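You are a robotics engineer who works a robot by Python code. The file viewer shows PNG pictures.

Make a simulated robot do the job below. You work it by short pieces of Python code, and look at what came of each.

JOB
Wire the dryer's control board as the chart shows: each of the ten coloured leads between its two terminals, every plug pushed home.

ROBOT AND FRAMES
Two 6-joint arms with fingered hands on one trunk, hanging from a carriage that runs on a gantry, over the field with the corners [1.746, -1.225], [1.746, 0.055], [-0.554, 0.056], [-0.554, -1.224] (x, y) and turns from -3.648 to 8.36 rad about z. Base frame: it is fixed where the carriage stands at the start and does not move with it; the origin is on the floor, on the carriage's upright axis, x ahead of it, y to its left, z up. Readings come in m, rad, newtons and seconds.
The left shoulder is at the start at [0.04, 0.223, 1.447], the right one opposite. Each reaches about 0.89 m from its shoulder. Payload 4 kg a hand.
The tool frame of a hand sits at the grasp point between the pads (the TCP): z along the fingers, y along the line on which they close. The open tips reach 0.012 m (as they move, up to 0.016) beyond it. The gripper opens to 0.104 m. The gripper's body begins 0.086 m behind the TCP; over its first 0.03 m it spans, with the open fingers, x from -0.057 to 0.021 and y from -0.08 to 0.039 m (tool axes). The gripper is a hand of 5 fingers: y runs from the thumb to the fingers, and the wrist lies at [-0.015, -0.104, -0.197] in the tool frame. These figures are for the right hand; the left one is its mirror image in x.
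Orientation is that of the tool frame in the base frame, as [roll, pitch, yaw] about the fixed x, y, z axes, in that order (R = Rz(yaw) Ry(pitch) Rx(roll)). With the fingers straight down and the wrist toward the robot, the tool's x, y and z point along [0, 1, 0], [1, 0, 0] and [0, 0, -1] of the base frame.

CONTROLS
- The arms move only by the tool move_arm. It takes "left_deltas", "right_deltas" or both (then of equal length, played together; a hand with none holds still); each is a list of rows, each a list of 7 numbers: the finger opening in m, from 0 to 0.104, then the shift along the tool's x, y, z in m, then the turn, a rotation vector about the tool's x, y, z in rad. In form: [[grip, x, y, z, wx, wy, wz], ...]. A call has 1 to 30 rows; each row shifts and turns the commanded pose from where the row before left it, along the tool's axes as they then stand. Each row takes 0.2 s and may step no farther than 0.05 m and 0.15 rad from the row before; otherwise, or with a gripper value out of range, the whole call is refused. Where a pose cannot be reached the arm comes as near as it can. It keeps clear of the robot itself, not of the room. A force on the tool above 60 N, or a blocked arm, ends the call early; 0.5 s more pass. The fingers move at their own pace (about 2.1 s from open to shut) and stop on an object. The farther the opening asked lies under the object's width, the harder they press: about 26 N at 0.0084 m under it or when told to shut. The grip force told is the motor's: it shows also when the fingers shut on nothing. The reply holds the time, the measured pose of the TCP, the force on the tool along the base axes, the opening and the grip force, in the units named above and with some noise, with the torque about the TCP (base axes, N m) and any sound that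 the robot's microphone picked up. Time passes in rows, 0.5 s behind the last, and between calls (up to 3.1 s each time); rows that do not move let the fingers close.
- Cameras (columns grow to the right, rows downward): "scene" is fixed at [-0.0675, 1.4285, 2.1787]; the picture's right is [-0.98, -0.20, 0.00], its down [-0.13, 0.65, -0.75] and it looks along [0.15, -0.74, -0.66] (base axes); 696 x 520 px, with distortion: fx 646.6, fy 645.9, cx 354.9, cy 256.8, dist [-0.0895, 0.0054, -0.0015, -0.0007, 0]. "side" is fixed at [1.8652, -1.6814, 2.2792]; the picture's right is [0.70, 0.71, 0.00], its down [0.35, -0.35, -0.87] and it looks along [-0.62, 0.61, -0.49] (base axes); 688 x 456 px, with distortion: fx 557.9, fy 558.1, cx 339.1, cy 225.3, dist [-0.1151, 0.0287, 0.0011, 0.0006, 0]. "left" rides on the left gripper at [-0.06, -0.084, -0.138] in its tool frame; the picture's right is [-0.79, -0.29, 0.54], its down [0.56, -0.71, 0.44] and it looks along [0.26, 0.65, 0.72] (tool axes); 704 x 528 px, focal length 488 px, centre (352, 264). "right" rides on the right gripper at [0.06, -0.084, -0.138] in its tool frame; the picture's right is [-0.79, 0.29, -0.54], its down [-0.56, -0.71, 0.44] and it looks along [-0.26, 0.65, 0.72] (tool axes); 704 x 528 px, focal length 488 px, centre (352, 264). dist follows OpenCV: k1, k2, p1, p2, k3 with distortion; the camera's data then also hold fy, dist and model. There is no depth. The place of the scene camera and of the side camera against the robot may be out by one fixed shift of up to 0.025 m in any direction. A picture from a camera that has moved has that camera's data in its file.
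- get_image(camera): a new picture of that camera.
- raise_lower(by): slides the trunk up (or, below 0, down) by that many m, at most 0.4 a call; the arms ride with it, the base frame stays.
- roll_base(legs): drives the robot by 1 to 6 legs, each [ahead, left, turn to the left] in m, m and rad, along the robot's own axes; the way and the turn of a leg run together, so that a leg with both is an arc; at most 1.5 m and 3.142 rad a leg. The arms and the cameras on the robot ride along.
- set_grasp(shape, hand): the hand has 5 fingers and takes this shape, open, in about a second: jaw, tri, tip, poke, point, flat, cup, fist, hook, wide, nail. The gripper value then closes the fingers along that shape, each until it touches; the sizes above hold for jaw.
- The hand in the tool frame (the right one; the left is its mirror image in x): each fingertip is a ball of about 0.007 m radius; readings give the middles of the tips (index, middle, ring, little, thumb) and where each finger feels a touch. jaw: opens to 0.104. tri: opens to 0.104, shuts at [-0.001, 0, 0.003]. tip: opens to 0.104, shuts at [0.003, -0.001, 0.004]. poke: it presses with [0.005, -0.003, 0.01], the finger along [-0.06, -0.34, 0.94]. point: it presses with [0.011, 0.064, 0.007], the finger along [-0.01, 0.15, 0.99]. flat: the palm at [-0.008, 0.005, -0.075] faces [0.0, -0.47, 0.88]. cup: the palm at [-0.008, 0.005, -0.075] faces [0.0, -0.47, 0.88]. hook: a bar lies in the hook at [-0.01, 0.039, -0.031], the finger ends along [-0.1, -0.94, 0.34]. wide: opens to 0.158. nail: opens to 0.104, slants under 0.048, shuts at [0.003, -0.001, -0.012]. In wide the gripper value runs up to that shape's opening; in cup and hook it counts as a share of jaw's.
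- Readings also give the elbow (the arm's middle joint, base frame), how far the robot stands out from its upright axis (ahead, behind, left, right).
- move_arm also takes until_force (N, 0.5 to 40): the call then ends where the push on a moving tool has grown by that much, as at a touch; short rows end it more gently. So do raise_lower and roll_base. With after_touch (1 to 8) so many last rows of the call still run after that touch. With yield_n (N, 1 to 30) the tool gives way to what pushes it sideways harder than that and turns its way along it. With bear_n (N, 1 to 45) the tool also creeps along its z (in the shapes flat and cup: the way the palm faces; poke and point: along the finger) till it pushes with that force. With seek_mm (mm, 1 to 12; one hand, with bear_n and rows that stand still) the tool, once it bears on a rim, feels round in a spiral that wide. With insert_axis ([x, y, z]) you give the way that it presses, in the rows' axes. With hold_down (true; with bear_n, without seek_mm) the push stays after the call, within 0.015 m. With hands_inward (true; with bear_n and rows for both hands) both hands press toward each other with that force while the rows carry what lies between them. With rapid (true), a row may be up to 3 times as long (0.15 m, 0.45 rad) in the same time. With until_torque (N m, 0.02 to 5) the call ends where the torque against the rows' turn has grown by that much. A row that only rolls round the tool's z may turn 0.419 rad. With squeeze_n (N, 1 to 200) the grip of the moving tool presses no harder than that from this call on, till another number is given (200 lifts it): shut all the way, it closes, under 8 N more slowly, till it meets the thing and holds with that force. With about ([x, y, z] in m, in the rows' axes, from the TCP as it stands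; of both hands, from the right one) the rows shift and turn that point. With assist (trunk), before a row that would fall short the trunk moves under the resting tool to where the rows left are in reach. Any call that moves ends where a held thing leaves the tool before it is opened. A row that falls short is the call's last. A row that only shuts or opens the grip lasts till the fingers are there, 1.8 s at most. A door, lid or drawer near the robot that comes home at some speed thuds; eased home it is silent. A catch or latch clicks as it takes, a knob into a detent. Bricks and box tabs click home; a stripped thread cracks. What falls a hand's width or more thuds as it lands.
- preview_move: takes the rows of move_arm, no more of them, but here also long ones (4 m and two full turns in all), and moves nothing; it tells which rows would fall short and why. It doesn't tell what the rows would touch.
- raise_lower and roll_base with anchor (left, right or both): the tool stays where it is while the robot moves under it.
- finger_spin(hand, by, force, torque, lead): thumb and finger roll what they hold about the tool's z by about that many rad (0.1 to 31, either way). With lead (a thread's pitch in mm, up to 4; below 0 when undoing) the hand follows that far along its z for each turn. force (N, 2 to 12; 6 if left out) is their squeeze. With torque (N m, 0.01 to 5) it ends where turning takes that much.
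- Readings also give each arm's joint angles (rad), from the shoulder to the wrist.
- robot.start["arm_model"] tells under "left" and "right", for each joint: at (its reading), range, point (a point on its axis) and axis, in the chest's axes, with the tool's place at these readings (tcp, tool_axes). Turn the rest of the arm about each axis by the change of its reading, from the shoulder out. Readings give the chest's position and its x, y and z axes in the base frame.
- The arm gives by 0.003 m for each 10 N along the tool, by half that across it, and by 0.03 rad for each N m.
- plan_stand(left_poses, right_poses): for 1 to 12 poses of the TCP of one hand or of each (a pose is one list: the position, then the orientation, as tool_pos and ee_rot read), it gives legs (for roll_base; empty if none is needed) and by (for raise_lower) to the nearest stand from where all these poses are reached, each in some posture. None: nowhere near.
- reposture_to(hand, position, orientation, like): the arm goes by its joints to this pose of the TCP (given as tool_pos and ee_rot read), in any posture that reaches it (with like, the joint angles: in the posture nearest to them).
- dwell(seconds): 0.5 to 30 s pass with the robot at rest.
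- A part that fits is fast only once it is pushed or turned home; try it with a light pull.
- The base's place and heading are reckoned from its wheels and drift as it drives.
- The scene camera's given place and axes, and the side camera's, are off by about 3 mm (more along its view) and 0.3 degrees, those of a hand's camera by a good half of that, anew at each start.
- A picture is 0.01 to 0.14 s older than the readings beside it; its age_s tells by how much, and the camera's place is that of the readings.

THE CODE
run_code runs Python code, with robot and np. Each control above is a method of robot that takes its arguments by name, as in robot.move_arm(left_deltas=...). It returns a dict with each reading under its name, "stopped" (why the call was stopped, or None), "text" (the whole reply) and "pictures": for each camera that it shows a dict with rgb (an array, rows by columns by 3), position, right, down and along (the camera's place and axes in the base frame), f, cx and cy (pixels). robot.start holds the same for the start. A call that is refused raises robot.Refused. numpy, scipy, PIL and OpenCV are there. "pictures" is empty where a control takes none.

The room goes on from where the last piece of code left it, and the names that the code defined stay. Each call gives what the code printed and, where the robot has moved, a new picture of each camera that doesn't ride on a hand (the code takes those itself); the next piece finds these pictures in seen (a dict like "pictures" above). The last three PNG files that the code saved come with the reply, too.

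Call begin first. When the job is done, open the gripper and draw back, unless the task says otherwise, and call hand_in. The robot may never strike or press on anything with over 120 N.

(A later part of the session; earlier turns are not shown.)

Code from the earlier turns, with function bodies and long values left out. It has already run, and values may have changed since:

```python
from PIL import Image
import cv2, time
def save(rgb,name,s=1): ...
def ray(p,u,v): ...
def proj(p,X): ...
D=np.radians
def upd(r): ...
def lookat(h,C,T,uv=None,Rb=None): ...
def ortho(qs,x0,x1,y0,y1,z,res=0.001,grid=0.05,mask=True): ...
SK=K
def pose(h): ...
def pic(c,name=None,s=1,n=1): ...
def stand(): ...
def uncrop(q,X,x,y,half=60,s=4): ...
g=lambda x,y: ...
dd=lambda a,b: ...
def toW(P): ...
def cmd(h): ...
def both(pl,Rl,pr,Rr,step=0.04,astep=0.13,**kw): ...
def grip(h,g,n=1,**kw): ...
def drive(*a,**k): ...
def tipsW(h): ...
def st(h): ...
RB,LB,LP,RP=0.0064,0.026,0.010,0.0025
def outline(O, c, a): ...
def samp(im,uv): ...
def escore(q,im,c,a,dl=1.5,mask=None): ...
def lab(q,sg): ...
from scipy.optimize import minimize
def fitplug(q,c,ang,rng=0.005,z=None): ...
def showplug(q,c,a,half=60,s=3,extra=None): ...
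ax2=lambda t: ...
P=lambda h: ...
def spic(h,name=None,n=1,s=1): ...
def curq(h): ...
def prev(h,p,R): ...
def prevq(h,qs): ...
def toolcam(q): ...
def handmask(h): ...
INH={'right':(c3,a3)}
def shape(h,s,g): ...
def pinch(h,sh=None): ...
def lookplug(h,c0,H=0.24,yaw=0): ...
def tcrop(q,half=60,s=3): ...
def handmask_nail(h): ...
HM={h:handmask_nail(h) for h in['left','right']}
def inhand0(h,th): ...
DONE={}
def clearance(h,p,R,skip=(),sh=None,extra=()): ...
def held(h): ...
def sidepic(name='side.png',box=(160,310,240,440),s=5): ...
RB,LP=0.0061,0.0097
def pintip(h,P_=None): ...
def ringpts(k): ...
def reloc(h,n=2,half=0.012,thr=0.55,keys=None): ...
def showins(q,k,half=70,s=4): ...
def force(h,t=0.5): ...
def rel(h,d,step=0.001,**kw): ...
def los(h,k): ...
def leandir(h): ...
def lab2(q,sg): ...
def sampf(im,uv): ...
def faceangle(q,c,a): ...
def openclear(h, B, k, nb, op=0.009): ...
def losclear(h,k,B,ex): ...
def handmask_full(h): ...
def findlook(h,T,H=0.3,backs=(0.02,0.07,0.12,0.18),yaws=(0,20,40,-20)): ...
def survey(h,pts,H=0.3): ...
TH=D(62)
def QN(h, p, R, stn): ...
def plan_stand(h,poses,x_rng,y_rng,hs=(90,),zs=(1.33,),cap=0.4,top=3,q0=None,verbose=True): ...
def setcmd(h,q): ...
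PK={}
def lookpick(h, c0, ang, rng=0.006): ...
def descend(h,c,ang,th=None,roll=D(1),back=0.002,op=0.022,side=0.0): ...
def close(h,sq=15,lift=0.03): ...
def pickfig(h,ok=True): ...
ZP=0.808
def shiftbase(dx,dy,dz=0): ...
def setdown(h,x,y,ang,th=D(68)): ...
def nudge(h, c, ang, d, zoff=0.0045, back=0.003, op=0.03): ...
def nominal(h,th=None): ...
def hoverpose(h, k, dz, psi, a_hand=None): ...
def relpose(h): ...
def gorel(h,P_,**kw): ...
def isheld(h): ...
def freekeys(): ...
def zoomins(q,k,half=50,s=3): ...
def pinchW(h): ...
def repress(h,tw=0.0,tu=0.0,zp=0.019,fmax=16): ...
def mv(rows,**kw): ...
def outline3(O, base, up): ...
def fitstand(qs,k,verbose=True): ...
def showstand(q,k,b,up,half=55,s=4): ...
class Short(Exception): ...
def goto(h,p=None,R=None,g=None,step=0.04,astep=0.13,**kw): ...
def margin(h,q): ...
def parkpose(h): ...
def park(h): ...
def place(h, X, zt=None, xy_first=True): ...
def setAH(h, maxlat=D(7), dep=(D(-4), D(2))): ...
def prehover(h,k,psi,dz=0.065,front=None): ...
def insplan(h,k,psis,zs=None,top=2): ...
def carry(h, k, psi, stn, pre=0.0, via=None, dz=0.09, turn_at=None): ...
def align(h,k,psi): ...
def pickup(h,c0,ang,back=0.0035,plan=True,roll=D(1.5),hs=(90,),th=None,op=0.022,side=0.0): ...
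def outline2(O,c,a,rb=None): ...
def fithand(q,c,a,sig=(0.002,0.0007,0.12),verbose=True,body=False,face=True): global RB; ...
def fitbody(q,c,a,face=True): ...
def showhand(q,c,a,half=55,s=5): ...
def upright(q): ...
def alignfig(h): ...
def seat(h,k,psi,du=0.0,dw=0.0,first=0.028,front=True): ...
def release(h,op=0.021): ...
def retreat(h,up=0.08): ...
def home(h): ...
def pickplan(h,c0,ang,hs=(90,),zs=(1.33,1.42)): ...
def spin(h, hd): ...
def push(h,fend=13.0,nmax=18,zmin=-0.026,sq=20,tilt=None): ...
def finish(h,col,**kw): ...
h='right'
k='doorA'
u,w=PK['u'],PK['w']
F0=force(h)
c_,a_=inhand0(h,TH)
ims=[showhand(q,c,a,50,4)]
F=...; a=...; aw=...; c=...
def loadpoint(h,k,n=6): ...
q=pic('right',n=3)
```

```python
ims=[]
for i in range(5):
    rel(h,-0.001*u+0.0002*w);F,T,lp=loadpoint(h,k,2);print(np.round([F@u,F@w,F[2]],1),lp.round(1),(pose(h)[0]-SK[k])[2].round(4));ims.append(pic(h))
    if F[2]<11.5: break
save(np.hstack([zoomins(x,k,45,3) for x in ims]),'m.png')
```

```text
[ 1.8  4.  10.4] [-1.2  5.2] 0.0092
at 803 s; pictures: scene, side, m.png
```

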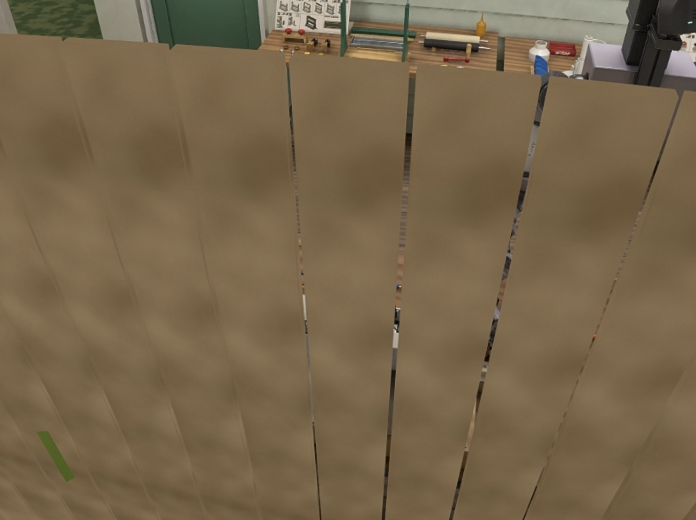

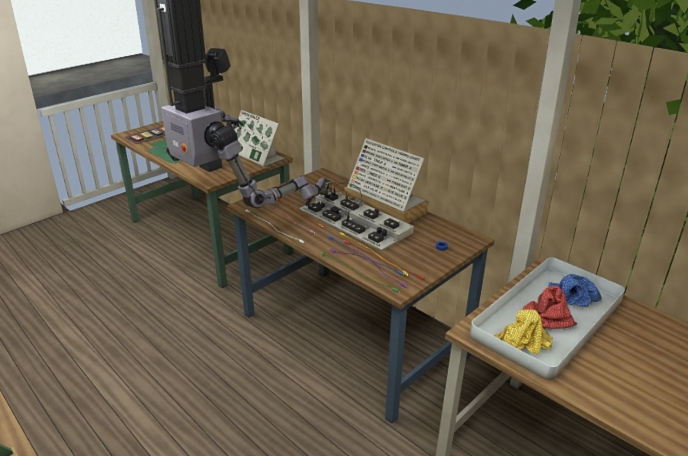

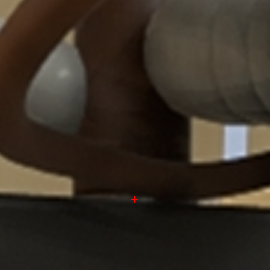

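```python
for i in range(3):
    F=force(h)-PK['F0'];print(np.round([F@u,F@w,F[2]],1))
    if F[2]>13.5: break
    rel(h,np.array([0,0,-0.0015])+np.array([F[0],F[1],0])*0.00015)
qp=pic(h);q=release(h);DONE['doorA']='brown'
rel(h,[0,0,0.012],step=0.004,until_force=2.5);q2=spic(h,n=2)
save(np.hstack([zoomins(x,k,50,4) for x in(qp,q,q2)]),'m.png')
```

```text
[ 2.1  4.  10.6]
[ 1.1  3.4 12. ]
[-0.5  3.  16.9]
at 813 s; pictures: scene, side, m.png
```

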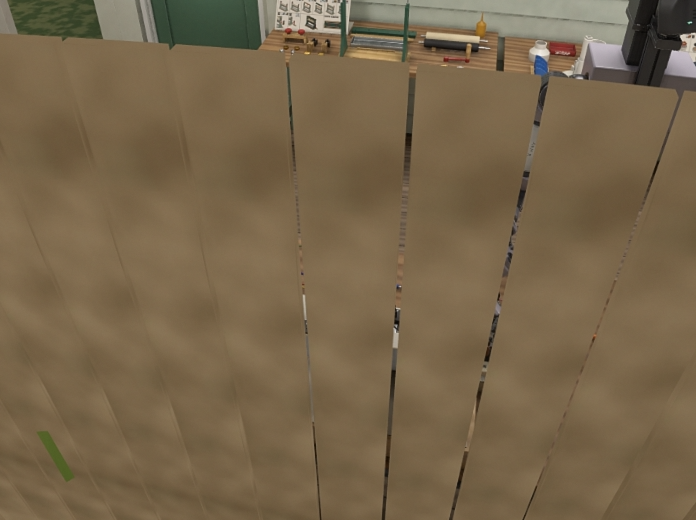

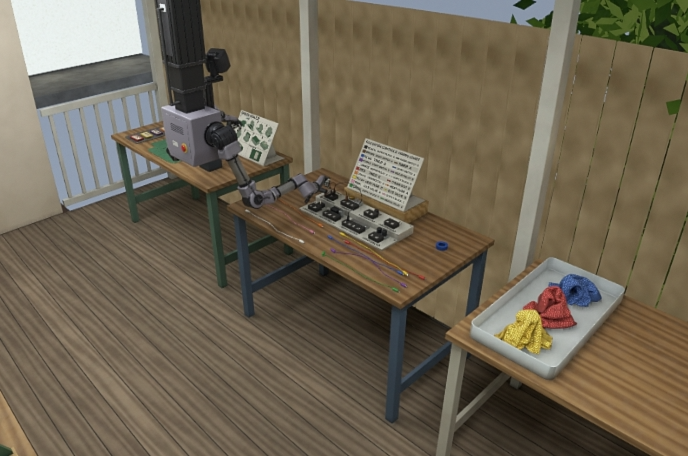

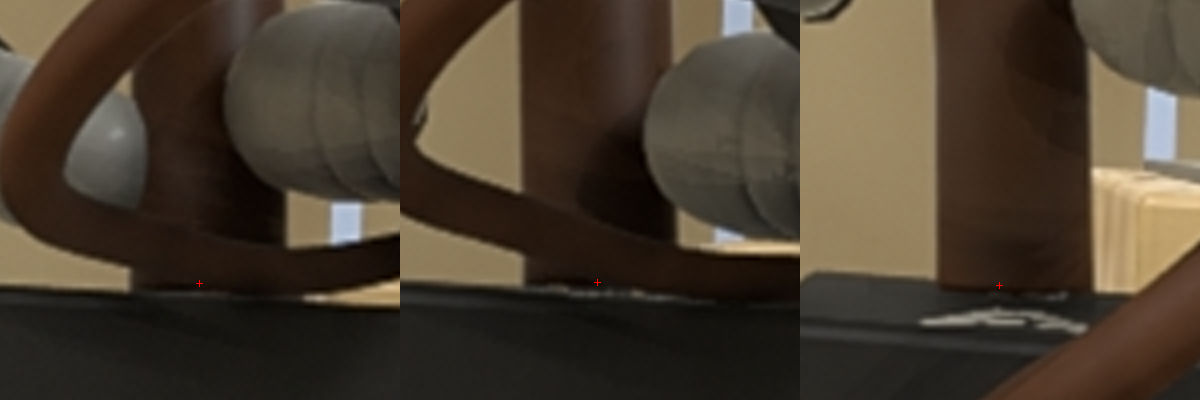

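```python
def lattilt(q,k,zs=(0.001,0.024)):
    # sideways lean of a plug in its socket, from the index-side and thumb-side edges
    O=q['position'];v=SK[k]-O;v[2]=0;v/=np.linalg.norm(v);w_=np.cross([0,0,1],v);im=lab2(q,0.6);z=np.linspace(*zs,40)[:,None];H=HM[q['hand']].astype(np.float32);best=None
    def sc(o,t,rb):
        s=0;n=0
        for sg in(1,-1):
            P=SK[k]+z*[0,0,1]+(o+t*(z-0.012)+sg*rb)*w_;uv=proj(q,P);d=proj(q,P+1e-4*w_)-uv;d/=np.linalg.norm(d,axis=1)[:,None]
            x=sampf(im,np.vstack([uv+0.8*d,uv-0.8*d]));g=np.log(np.linalg.norm(x[:40]-x[40:],axis=1)+3);s+=g.sum();n+=40
        return s/n
    g=[(sc(o,t,0.0062),o,t) for o in np.arange(-0.004,0.0041,0.0004) for t in D(np.arange(-12,12.1,2))];s,o,t=max(g);x0=np.array([o*1e3,t*20,6.2])
    r=minimize(lambda x:-sc(x[0]/1e3,x[1]/20,x[2]/1e3)+0.05*(x[2]-6.2)**2,x0,method='Nelder-Mead',options=dict(initial_simplex=np.vstack([x0,x0+0.25*np.eye(3)]),xatol=0.02,fatol=1e-3))
    return -r.x[1]/20   # >0: the top has to go toward +w
def repress(h,zp=0.019,fmax=11):
    k,u,w=PK['k'],PK['u'],PK['w']
    rel(h,[0,0,SK[k][2]+zp-pinchW(h)[2]],step=0.003,until_force=3);F0=force(h);PK['F0']=F0
    grip(h,0.0,7,squeeze_n=18);log=[]
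    for i in range(9):
        F=force(h)-F0;t=lattilt(pic(h),k);log.append('F(%.1f,%.1f,%.1f) t%.1f'%(F@u,F@w,F[2],np.degrees(t)))
        if (F[2]>fmax and abs(t)<D(1.5)) or F[2]>fmax+3 or not isheld(h): break
        dz=0.0015 if (abs(t)<D(2.5) and F[2]<fmax) else 0.0003
        rel(h,np.clip(t*zp*0.7,-0.0012,0.0012)*w+(F@u)*0.0003*u+[0,0,-dz]-0.25*dz*u)
    print(' | '.join(log));return pic(h)
print(np.degrees([lattilt(x,'doorA') for x in(qp,q,q2)]))
qp=repress(h);q=release(h);print(np.degrees(lattilt(q,k)))
rel(h,[0,0,SK[k][2]+0.024-pinchW(h)[2]],step=0.004,until_force=2.5);q2=spic(h,n=2)
save(np.hstack([zoomins(x,k,50,4) for x in(qp,q,q2)]),'m.png')
```

```text
[-3.4741 -3.6187 -3.8106]
F(-1.0,-0.8,-0.3) t0.2 | F(-1.6,-0.6,1.5) t1.2 | F(-1.5,-1.5,2.5) t0.7 | F(-1.8,-1.1,4.8) t0.9 | F(-0.5,-0.9,5.1) t-0.1 | F(-0.6,0.1,7.4) t1.1 | F(-0.0,0.2,9.2) t0.7 | F(0.1,-0.5,9.8) t0.7 | F(0.3,-1.0,10.9) t-0.3
-6.794565614155379
at 835 s; pictures: scene, side, m.png
```

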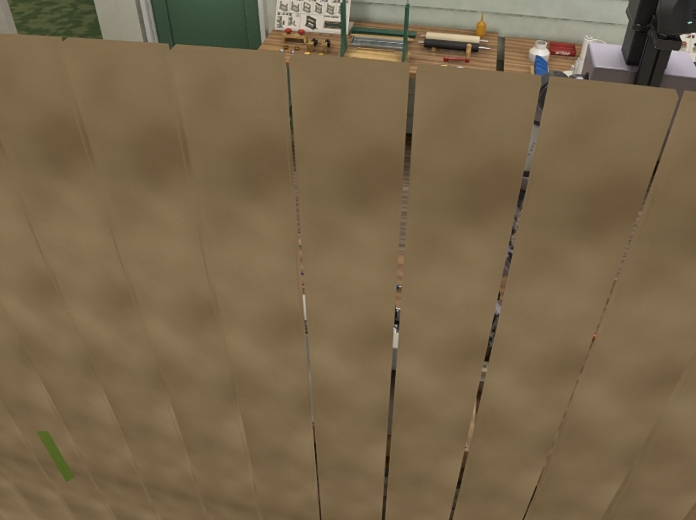

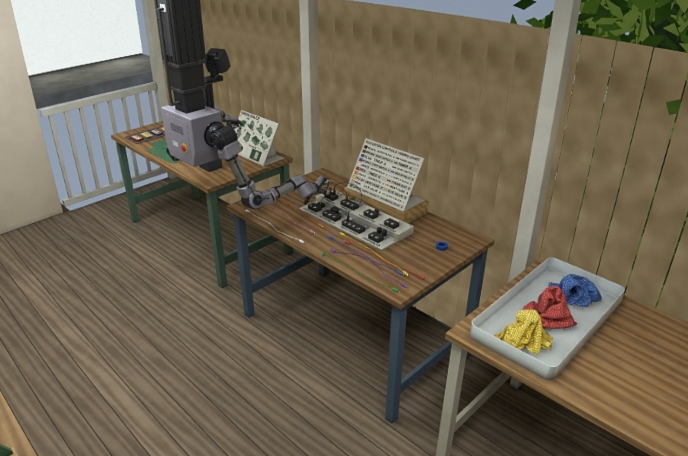

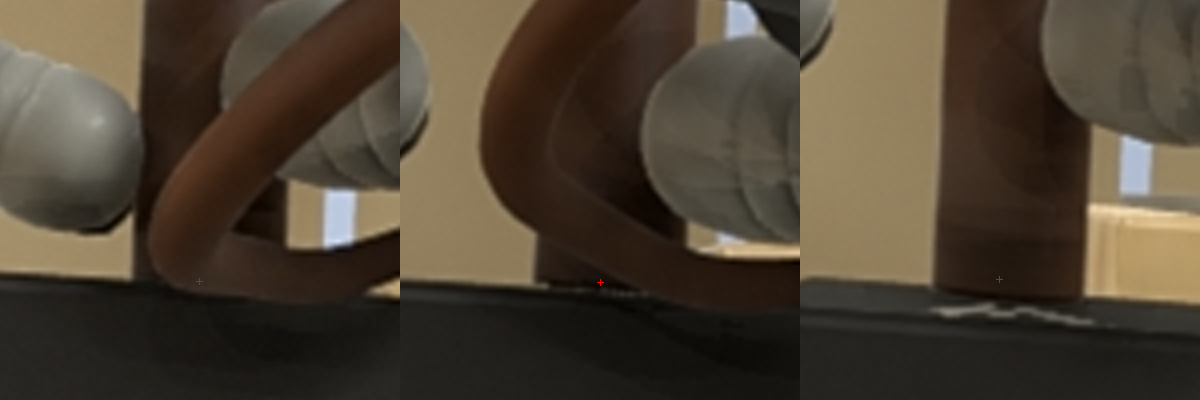

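```python
r=rel(h,leandir(h)*0.02+[-0.003,0,0.005],step=0.005,until_force=2.5)
r=rel(h,[-0.05,-0.015,0.02],step=0.008,until_force=2.5);a=upright(spic(h))
r=rel(h,[-0.02,-0.06,0.05],step=0.012,until_force=2.5);b=upright(spic(h))
save(np.hstack([a,b]),'m.png')
```

```text
at 844 s; pictures: scene, side, m.png
```

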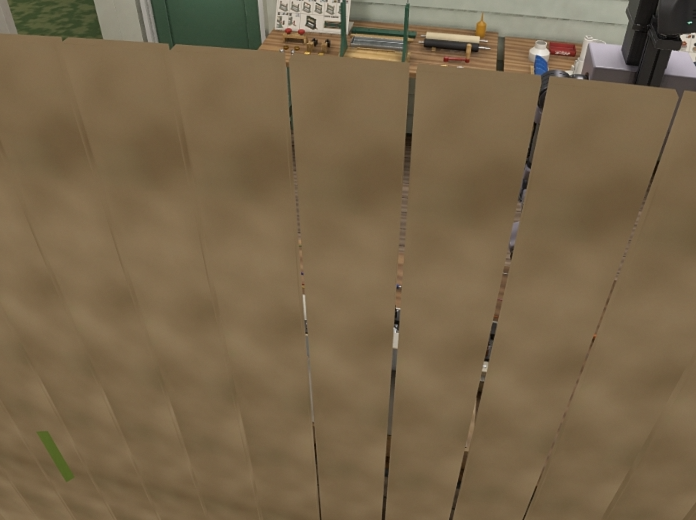

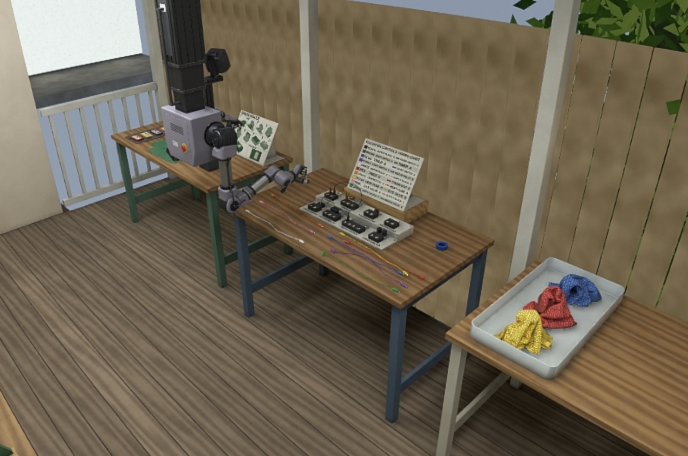

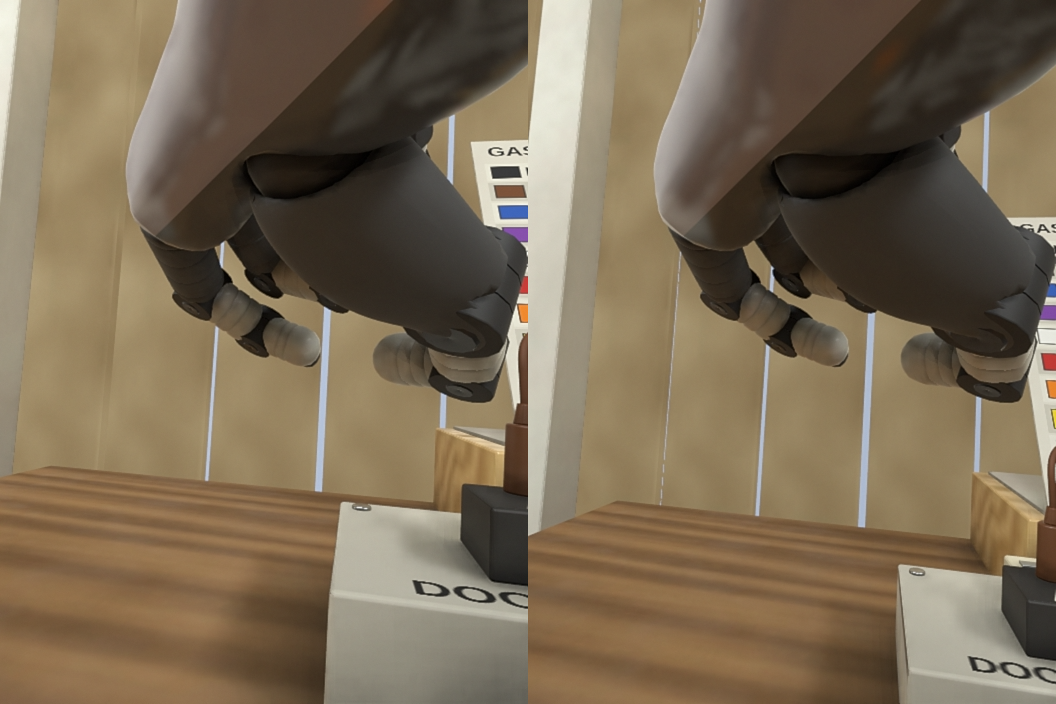

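```python
def overview(h,x,name=None,H=0.3,back=0.33,y=0.2):
    sg=1 if h=='right' else -1;drive(max(x-0.27*sg,-0.53),-0.66)
    B=lookat(h,[x,y-back,0.86+H],[x,y,0.87],uv=(175,230) if h=='right' else (529,230));goto(h,*B)
    q=spic(h,n=2)
    if name: save(level(q),name)
    return q
def level(q,W=900,Hh=600,f=520):
    # the picture redrawn with a level horizon, centred on its free part
    o,d=ray(q,175 if q['hand']=='right' else 529,235);r=np.cross(d,[0,0,1]);r/=np.linalg.norm(r);dn=np.cross(d,r)
    U,V_=np.meshgrid((np.arange(W)-W/2)/f/1.5,(np.arange(Hh)-Hh/2)/f/1.5);P=o+d+U.reshape(-1,1)*r+V_.reshape(-1,1)*dn
    uv=proj(q,P).astype(np.float32);return cv2.remap(np.asarray(q['rgb']).astype(np.uint8),uv[:,0].reshape(Hh,W),uv[:,1].reshape(Hh,W),cv2.INTER_CUBIC)
home('right')
q=overview('right',-0.08,'m.png')
```

```text
at 855 s; pictures: scene, side, m.png
```

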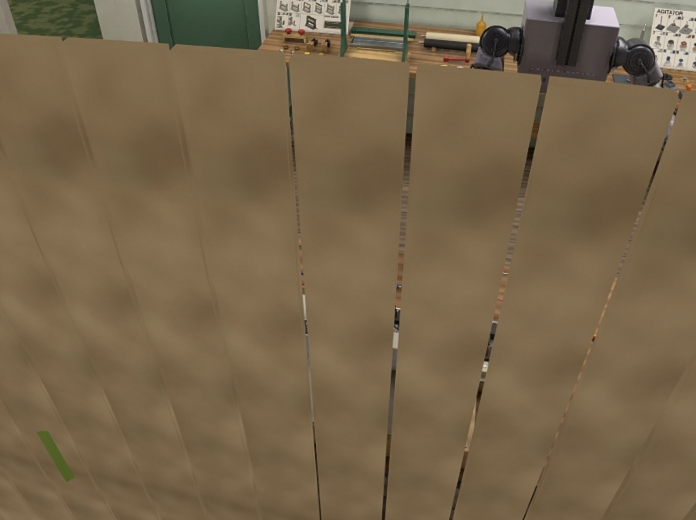

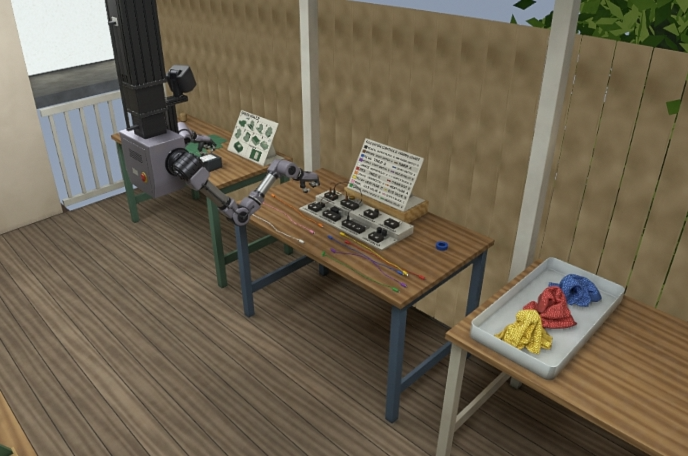

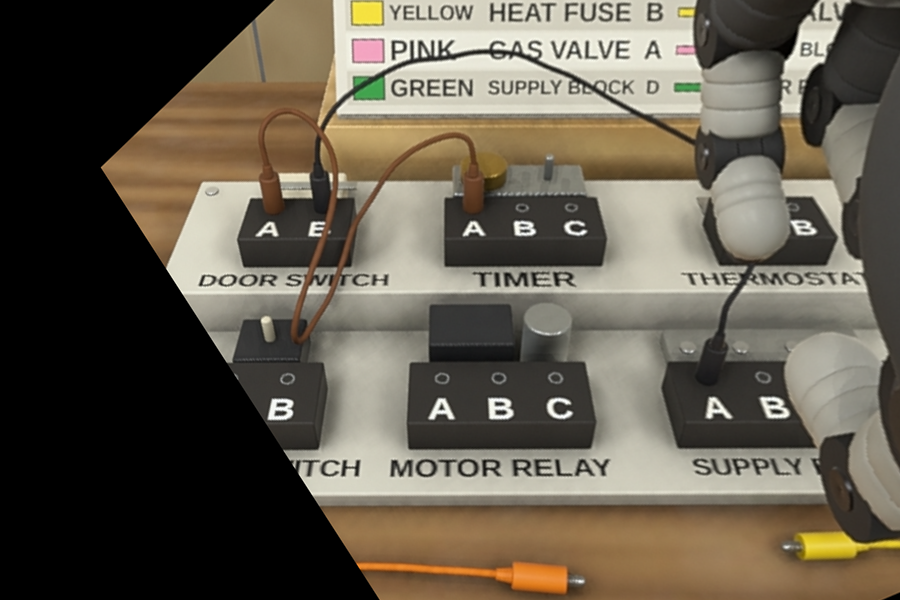

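```python
def push(h,fend=13.0,nmax=20,zmin=-0.027,sq=20,vis=True):
    k,u,w,F0=PK['k'],PK['u'],PK['w'],PK['F0'];ims=[];c,a=INH[h];log=[]
    grip(h,0.0,1,squeeze_n=sq);F=force(h)-F0;q=pic(h);Fz=F[2];through=False;jam=0;Fmax=Fz;zs=[]
    dep=lambda:-(pose(h)[0]+pose(h)[1]@(c+a*(LB/2+LP))-SK[k])[2]
    for i in range(nmax):
        depth=dep();note=''
        if depth>0.0068 or (Fmax>9.5 and Fz<Fmax-1.2 and depth>0.005 and not jam) or (jam and Fz<Fmax-4): through=True
        tu=tw=0
        if vis:
            c2,a2=fitbody(q,c,a,face=not through)
            if np.linalg.norm(a2-a)<D(5.5) and np.linalg.norm(c2-c)<0.0025:
                c,a=c2,a2;aw=q['tool'][1]@a;tu,tw=(0 if through else aw@u),aw@w
            else: note='?'
        t=(tu*u+tw*w)*0.023*0.5;n=np.linalg.norm(t);d=t*min(1,0.0012/max(n,1e-9))
        d=d+(F@u)*u*(0.0003 if through else 0.0001)+(F@w)*w*0.00012
        dz=0.0005 if (n>0.0014 and Fz>3.5 and i<5) else 0.0015
        if not through and Fz>13.2 and jam<4: dz=0;d=d*0.5-0.0009*u;jam+=1;note+='J'
        d+=np.array([0,0,-dz])-0.3*dz*u*(1 if Fz<11 else 0.4)
        rel(h,d);PK['zcmd']-=dz
        F=force(h)-F0;Fz=F[2];Fmax=max(Fmax,Fz);q=pic(h);ims.append(q);depth=dep()
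        log.append('d%.1f F(%.0f,%.0f,%.1f) t(%.0f,%.0f)%s'%(depth*1e3,F@u,F@w,Fz,np.degrees(tu),np.degrees(tw),note))
        if through and depth>0.008 and Fz>fend: break
        if Fz>7 and PK['zcmd']>-0.0062: print('too stiff too early');break
        if Fz>18 or not isheld(h) or PK['zcmd']<zmin or np.hypot(F[0],F[1])>6.5 or depth>0.0145: break
    print(' | '.join(log));PK['push']=ims
    return depth if through else 0
def finish(h,col,**kw):
    k=PK['k'];depth=push(h,**kw)
    if depth<0.008:
        save(np.hstack([zoomins(x,k,45,4) for x in PK['push'][-3:]]),'m.png');raise Short('not through')
    q=release(h);DONE[k]=col;print('  side lean',round(np.degrees(lattilt(q,k)),1))
    save(np.hstack([zoomins(PK['push'][-1],k,40,5),zoomins(q,k,40,5),cv2.resize(upright(q),(300,400))]),'m.png')
def approach(h,k,psi,front=True):
    align(h,k,psi);F=seat(h,k,psi,front=front)
    a=np.array(Image.open('m.png'));save(np.hstack([cv2.resize(upright(PK['qa']),(300,400)),a]),'m.png');return F
park('right')
pickup('right',[0.085,0.012],np.pi)
os_=np.array(Image.open('m.png'));save(os_,'pick.png')
s_=stand();p=cmd('right')[0];print(s_,p)
drive(-0.53,s_[1]+0.01);p,R=cmd('right');print(p)
goto('right',[-0.32,0.022,p[2]],R,step=0.015);st('right')
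goto('right',[-0.24,0.04,p[2]+0.02],R,step=0.015)
o=insplan('right','startA',[70,80,60])
sidepic(box=(190,290,260,420),s=5)
```

```text
stand [-0.37 -0.59  1.57  1.33] margin 0.52 q [ 0.56  0.45  0.    0.77  0.94 -0.9  -0.14]
  stand [-0.3  -0.59  1.57  1.33] margin 0.52 q [ 0.43  0.35  0.    1.05  0.75 -0.92  0.09]
plug [0.085  0.0132 0.808 ] 175.8 6.8
STOPPED: stopped in row 9 (right hand): the force on the tool changed by as much as was asked; the commanded pose now lies on the row's line, as far along as the tool got
  F [-0.1, 0.2, 3.1] w 0.0222 gf 0.2 tips [0.0066, 0.0168, -0.0117] [0.001, -0.019, -0.0133] [('right_touch', [None, None, None, None, [-0.0039, -0.0123, -0.0056]])]
  tips z 0.8087 0.8099
  F [-1.5, -1.3, 4.4] w 0.0071 gf 14.9 tips [0.007, 0.0062, -0.0128] [0.0004, -0.0125, -0.0139] [('right_touch', [[0.0062, 0.0038, -0.0115], None, None, None, [-0.0005, -0.0078, -0.0111]])]
  F [0.1, -0.7, -0.7] w 0.007 gf 6.6 tips [0.0065, 0.0075, -0.0121] [0.0009, -0.0131, -0.0127] [('right_touch', [[0.0051, 0.003, -0.0116], None, None, None, [0.0012, -0.0093, -0.0124]])]
  inhand ang [ 1.9 -3.9] score 3.21 face 0.7 rb 6.19 c [ 6.  -3.9 -9. ] a [ 0.847 -0.304  0.436]
[-0.3656 -0.5874  1.5747  1.3319] [0.0872 0.0145 0.9059]
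[-0.0788  0.0244  0.9047]
  F [0.7, 1.0, -0.3] w 0.0069 gf 6.8 tips [0.0068, 0.0082, -0.0115] [-0.0007, -0.0136, -0.0145] [('right_touch', [[0.0052, 0.0027, -0.0119], None, None, None, [0.0012, -0.009, -0.012]])]
  psi 70 stand [-0.54 -0.47  1.57  1.33] margin 0.35 q [ 0.23  0.27  0.    1.32  1.3  -0.44 -2.15]
  psi 70 stand [-0.54 -0.41  1.57  1.33] margin 0.36 q [ 0.03  0.3   0.    1.55  1.23 -0.41 -2.03]
at 882 s; pictures: scene, side, m.png, pick.png, side.png
```

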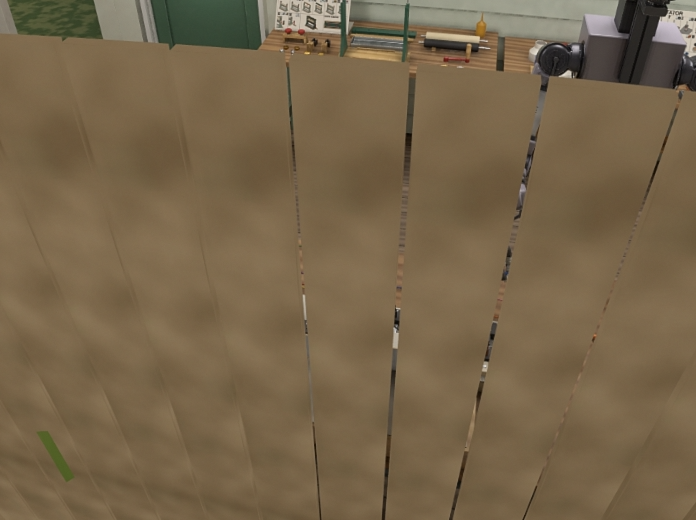

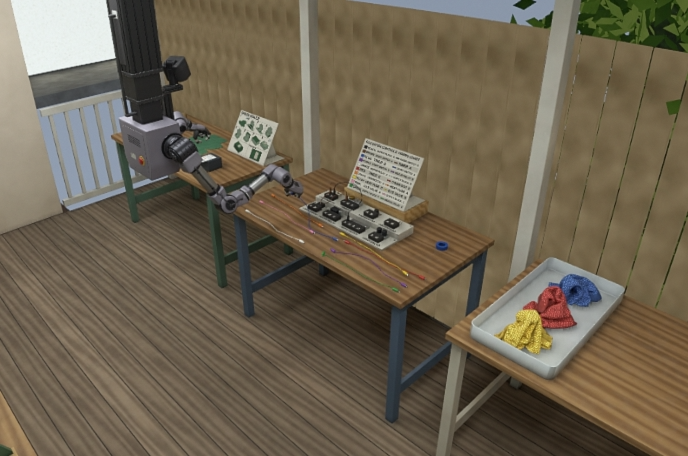

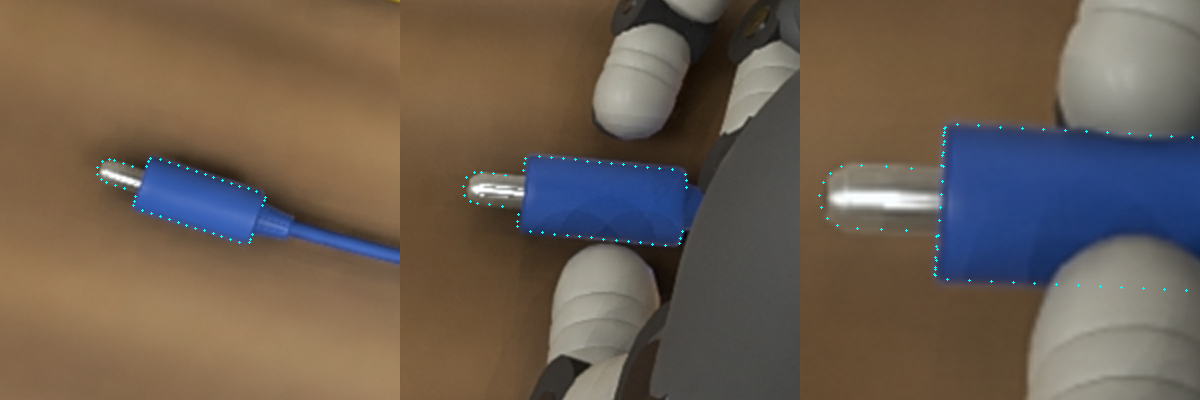

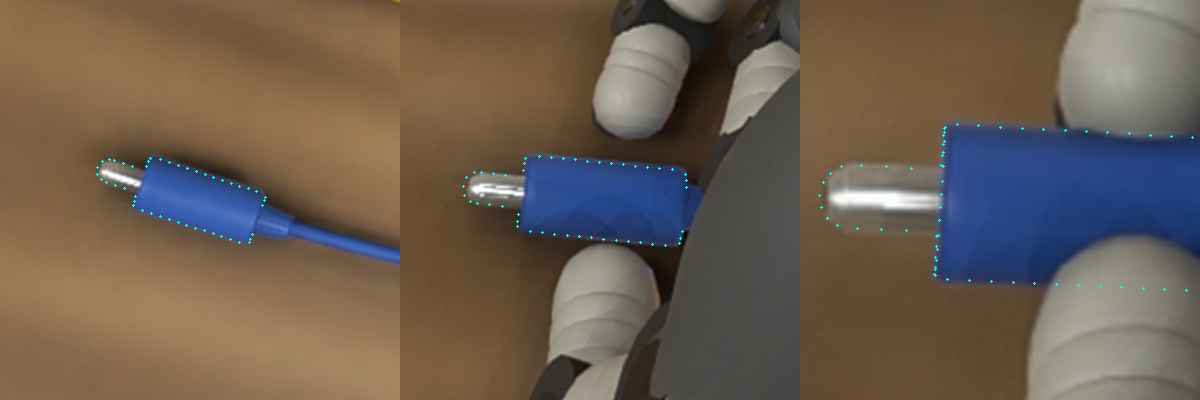

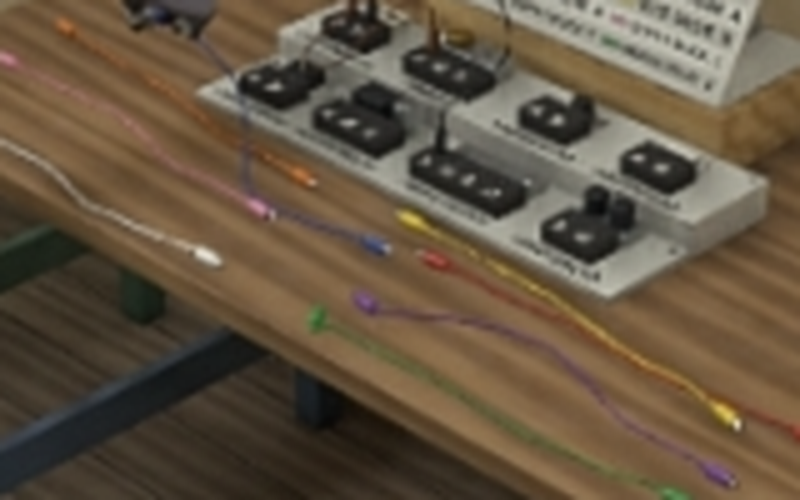

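```python
carry('right','startA',o[2],o[3])
F=approach('right','startA',o[2])
```

```text
turned at [-0.2054  0.0075  0.9492] [-0.026  0.344  0.     1.868  0.792 -0.539 -1.496]
register ['startA', 'startB'] corr mm/mrad [-1.1 -0.1 -0.4  0.1] maxres 0.04
  reloc vs cmd mm [-1.1 -1.5  0.5] [-2.  4.  1.]
  inhand ang [0.9 0.7] score 3.45 face 1.7 rb 6.23 c [ 6.  -3.7 -9.3] a [ 0.857 -0.294  0.423]
  lean in hand lat,depth [1.7 3.9]
  clearance [(3, 'thumb', 'start'), (8, 'tips', 'start_part'), (14, 'index', 'start_part'), (15, 'cam', 'table')]
register ['startA', 'startB'] corr mm/mrad [-0.7 -2.3  0.6 -0.1] maxres 0.03
  reloc vs cmd mm [ 0.2  0.9 -0.2] [ 2. -4.  2.]
register ['startB'] corr mm/mrad [ 0.9 -0.4 -0.3  0. ] maxres 0.0
  reloc vs cmd mm [ 0.1  0.9 -0. ] [ 3. -6. -0.]
  inhand ang [ 0.4 -1. ] score 3.34 face 2.1 rb 6.1 c [ 6.1 -3.7 -9.3] a [ 0.854 -0.311  0.416]
  seat force u,w,z [-0.8  0.4  0.5] F0 [0.59 0.24 0.19] tilt u,w deg [-4.2 -1.5] slip -0.5 tip [-0.2 -0.2 -2.4]
at 904 s; pictures: scene, side, m.png
```

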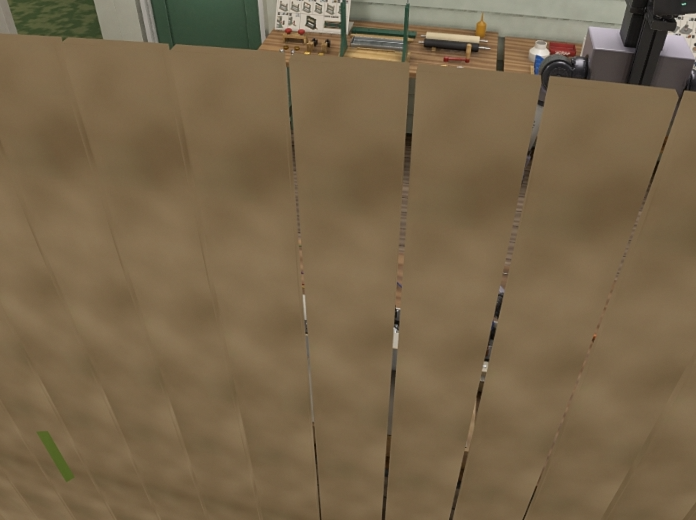

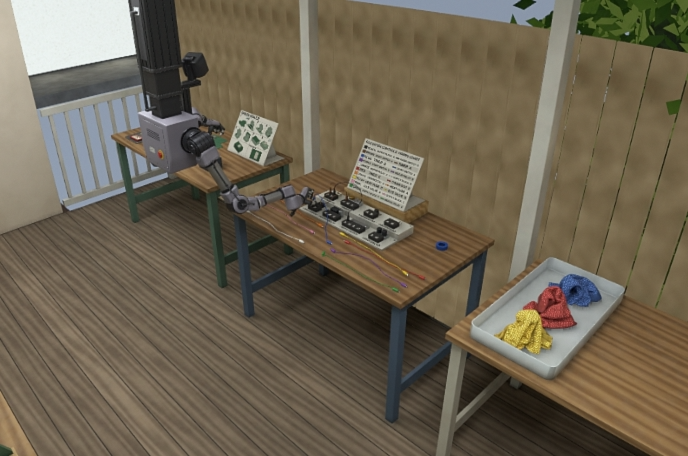

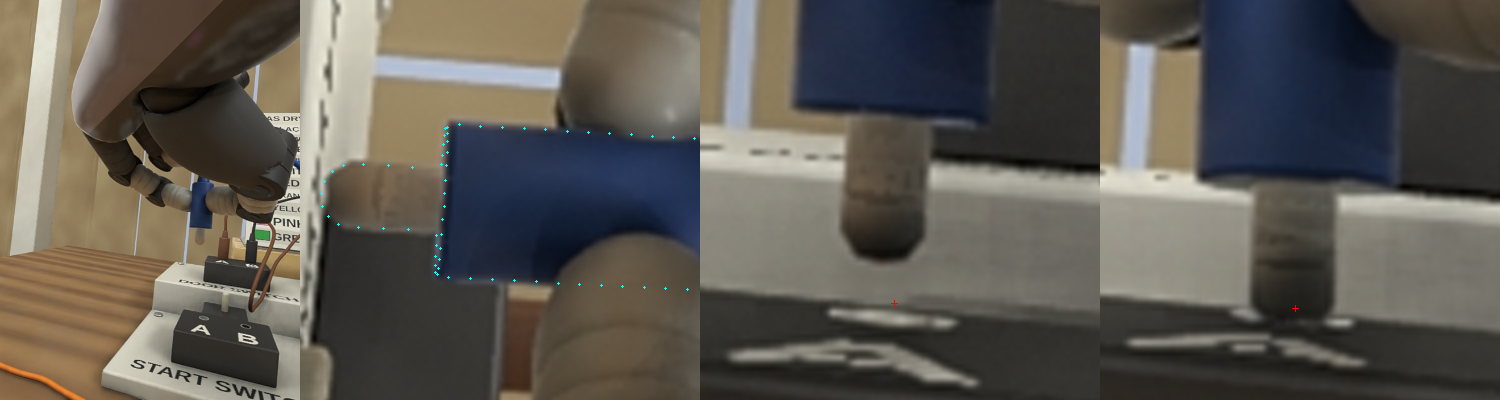

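```python
def more(h,dz=0.002,du=0,dw=0):
    u,w=PK['u'],PK['w'];rel(h,np.array([0,0,-dz])+du*u+dw*w);PK['zcmd']-=dz;F=force(h,1.0)-PK['F0'];q=pic(h,n=2)
    c,a=fitbody(q,*INH[h]);aw=q['tool'][1]@a
    print('force u,w,z',np.round([F@u,F@w,F[2]],1),'tilt',np.degrees([aw@u,aw@w]).round(1));save(zoomins(q,PK['k'],40,5),'m.png');return F
more('right')
```

```text
force u,w,z [0.2 0.9 2.2] tilt [-5.8 -2.3]
at 906 s; pictures: scene, side, m.png
```

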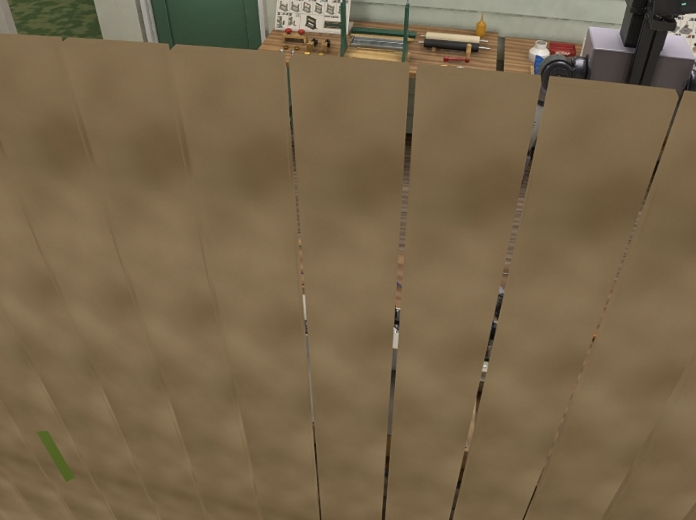

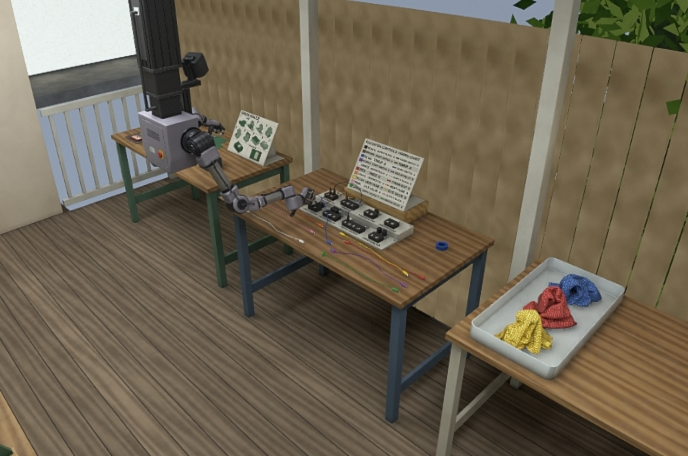

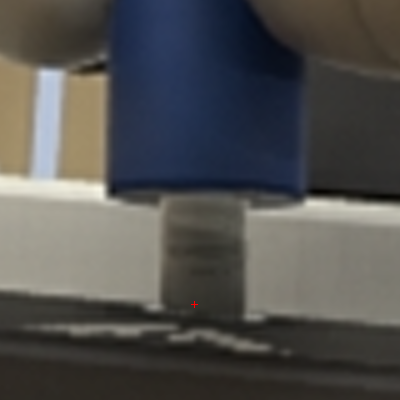

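```python
def standup(h,n=5):
    k,u,w,F0=PK['k'],PK['u'],PK['w'],PK['F0'];c,a=INH[h];log=[]
    for i in range(n):
        F=force(h)-F0;q=pic(h);c2,a2=fitbody(q,c,a)
        if np.linalg.norm(a2-a)>D(7) or np.linalg.norm(c2-c)>0.003: log.append('?');break
        c,a=c2,a2;INH[h]=(c,a);aw=q['tool'][1]@a;t=np.array([aw@u-D(0.5),aw@w]);log.append('t(%.0f,%.0f) F(%.1f,%.1f,%.1f)'%(*np.degrees([aw@u,aw@w]),F@u,F@w,F[2]))
        if np.linalg.norm(t)<D(2) or np.hypot(F[0],F[1])>3.5: break
        d=(t[0]*u+t[1]*w)*0.025*0.8;d*=min(1,0.0015/np.linalg.norm(d));dz=0.0007 if F[2]<3 else 0
        rel(h,d+[0,0,-dz]);PK['zcmd']-=dz
    print('  standup',' | '.join(log))
_finish=finish
def finish(h,col,**kw):
    if kw.get('vis',True): standup(h)
    _finish(h,col,**kw)
finish('right','blue')
```

```text
standup t(-6,-2) F(-0.3,0.4,1.9) | t(-3,-2) F(0.1,0.4,2.6) | t(-3,-1) F(0.7,0.5,3.9) | t(-1,-1) F(1.3,0.8,3.9)
d5.3 F(2,2,5.2) t(-1,-1) | d5.4 F(1,2,7.3) t(-0,-1) | d5.3 F(1,0,8.1) t(-1,-0) | d6.2 F(2,1,9.5) t(-0,-0) | d6.3 F(1,1,12.0) t(0,0) | d9.8 F(1,-0,8.8) t(1,0) | d10.8 F(2,0,10.0) t(0,-0) | d10.8 F(1,1,12.2) t(0,0) | d11.0 F(-0,1,14.5) t(0,0)
  side lean 0.7
at 930 s; pictures: scene, side, m.png
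```

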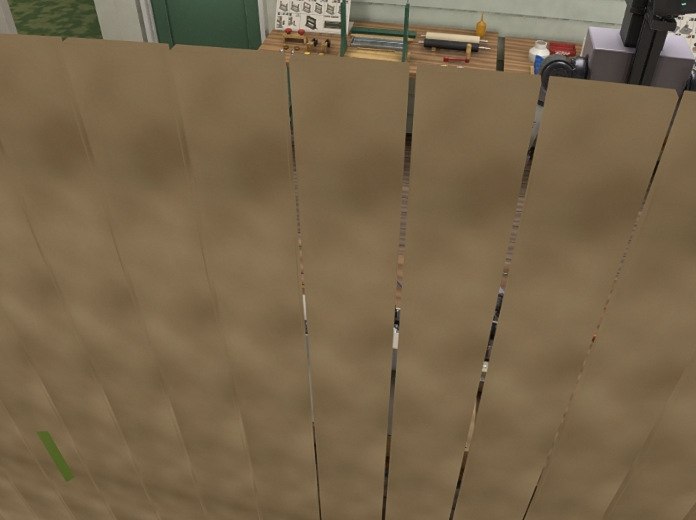

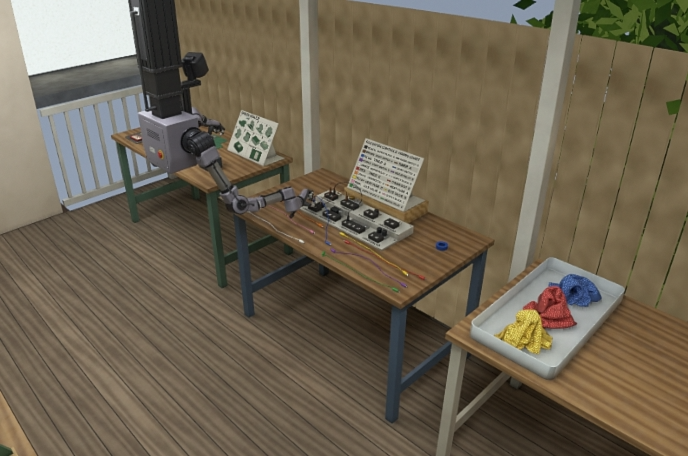

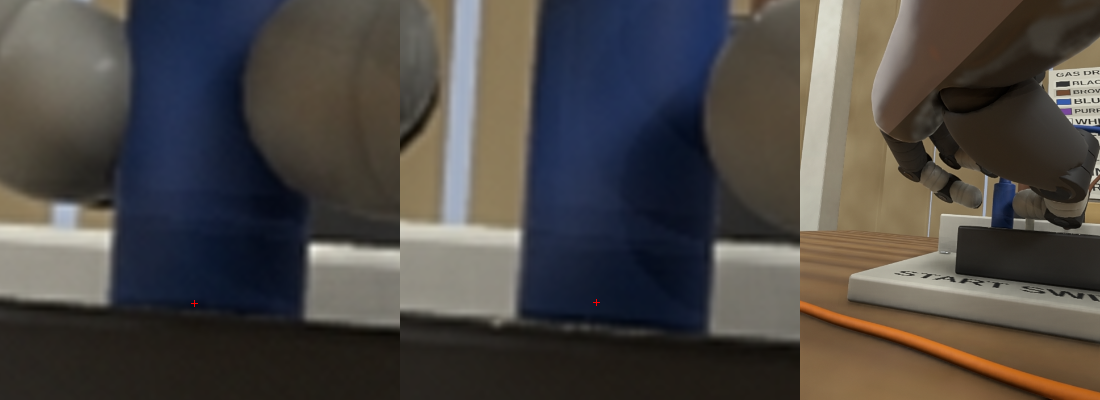

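```python
def scout(h,x,y,ang,hs=(90,),half=0.14):
    o=pickplan(h,np.array([x,y,ZP]),ang,hs=hs,zs=(1.33,));drive(*o[2])
    V=survey(h,[(x,y)],0.28);PK['scout']=V
    im=ortho(V,x-half,x+half,y-half*0.8,y+half*0.8,ZP,res=0.0005,grid=0.02);save(im,'m.png');return V
retreat('right');home('right')
V=scout('left',0.12,0.02,0)
```

```text
stand [ 0.43 -0.51  1.57  1.33] margin 0.44 q [ 0.12  0.27  0.    1.5   0.57 -0.97  0.32]
  stand [ 0.5  -0.58  1.57  1.33] margin 0.52 q [ 0.42  0.35  0.    1.05  0.75 -0.92  0.09]
at 953 s; pictures: scene, side, m.png
```

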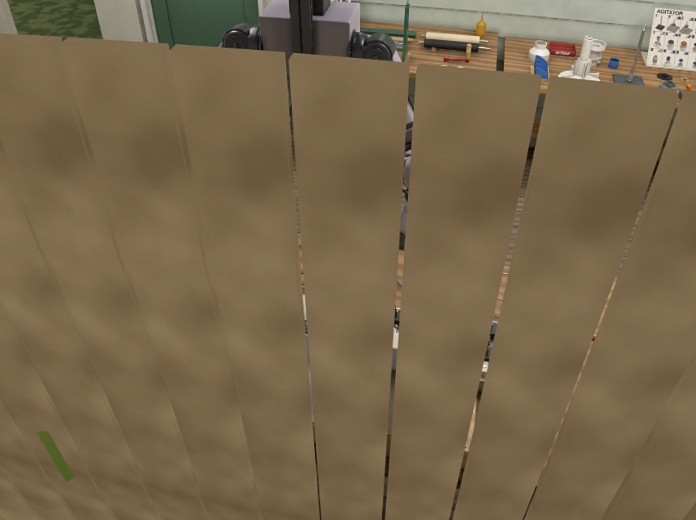

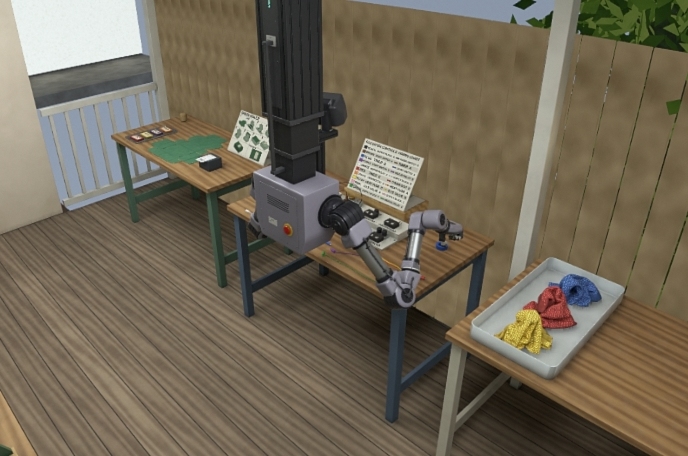

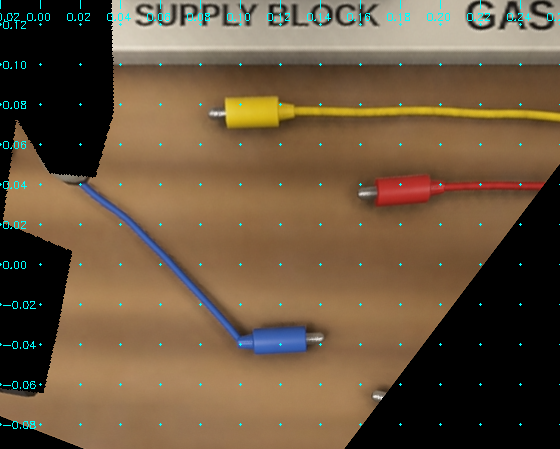

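```python
pickup('left',[0.12,-0.038],D(2),plan=False,th=D(64));a0=np.array(Image.open('m.png'))
o=insplan('left','timerB',[65,70,55])
carry('left','timerB',o[2],o[3],turn_at=(0.0,0.07))
align('left','timerB',o[2]);st('left')
save(np.hstack([upright(PK['qa']),np.vstack([a0[:352,400:800],cv2.resize(showhand(PK['qa'],*INH['left'],50,4),(400,400))[:352]])]),'m.png')
```

```text
plug [ 0.1202 -0.0386  0.808 ] 4.6 6.8
STOPPED: stopped in row 10 (left hand): the force on the tool changed by as much as was asked; the commanded pose now lies on the row's line, as far along as the tool got
  F [0.9, -0.7, 0.6] w 0.021 gf 0.1 tips [-0.0066, 0.017, -0.0111] [-0.0006, -0.0183, -0.0134] []
  tips z 0.8076 0.8091
  F [0.8, -0.5, 3.1] w 0.0075 gf 15.1 tips [-0.0072, 0.0081, -0.0128] [0.0002, -0.013, -0.0145] [('left_touch', [[-0.0051, 0.004, -0.011], None, None, None, [-0.0009, -0.0076, -0.0096]])]
  F [-0.6, 0.9, 0.5] w 0.0071 gf 6.9 tips [-0.0073, 0.0078, -0.0117] [-0.0014, -0.0141, -0.0127] [('left_touch', [[-0.0047, 0.0041, -0.0111], None, None, None, [-0.0023, -0.0076, -0.011]])]
  inhand ang [-1.2 -1.8] score 3.08 face 0.7 rb 6.18 c [-5.7 -4.7 -9.1] a [-0.867 -0.271  0.419]
  psi -65 stand [ 0.29 -0.35  1.57  1.33] margin 0.35 q [ 0.19  0.21  0.    1.44  0.92 -0.4  -1.8 ]
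  psi -65 stand [ 0.35 -0.35  1.57  1.33] margin 0.35 q [ 0.22  0.36  0.    1.37  1.19 -0.4  -1.94]
  turned at [-0.0011  0.0669  0.9804] [-0.019  0.279  0.     1.941  0.524 -0.583 -1.288]
register ['thermoA', 'timerB', 'timerC'] corr mm/mrad [ 0.4  2.2 -1.1  0.4] maxres 0.12
  reloc vs cmd mm [-0.8 -2.6 -0.8] [-0. -1.  1.]
  inhand ang [-0.   0.8] score 3.65 face 0.6 rb 6.62 c [-5.3 -4.8 -9. ] a [-0.871 -0.258  0.419]
  lean in hand lat,depth [0.4 3.3]
  F [0.6, 0.0, -1.1] w 0.0073 gf 6.9 tips [-0.0073, 0.0078, -0.0117] [-0.0003, -0.0149, -0.0131] [('left_touch', [[-0.0047, 0.004, -0.0104], None, None, None, [-0.0012, -0.0073, -0.0105]])]
at 979 s; pictures: scene, side, m.png
```

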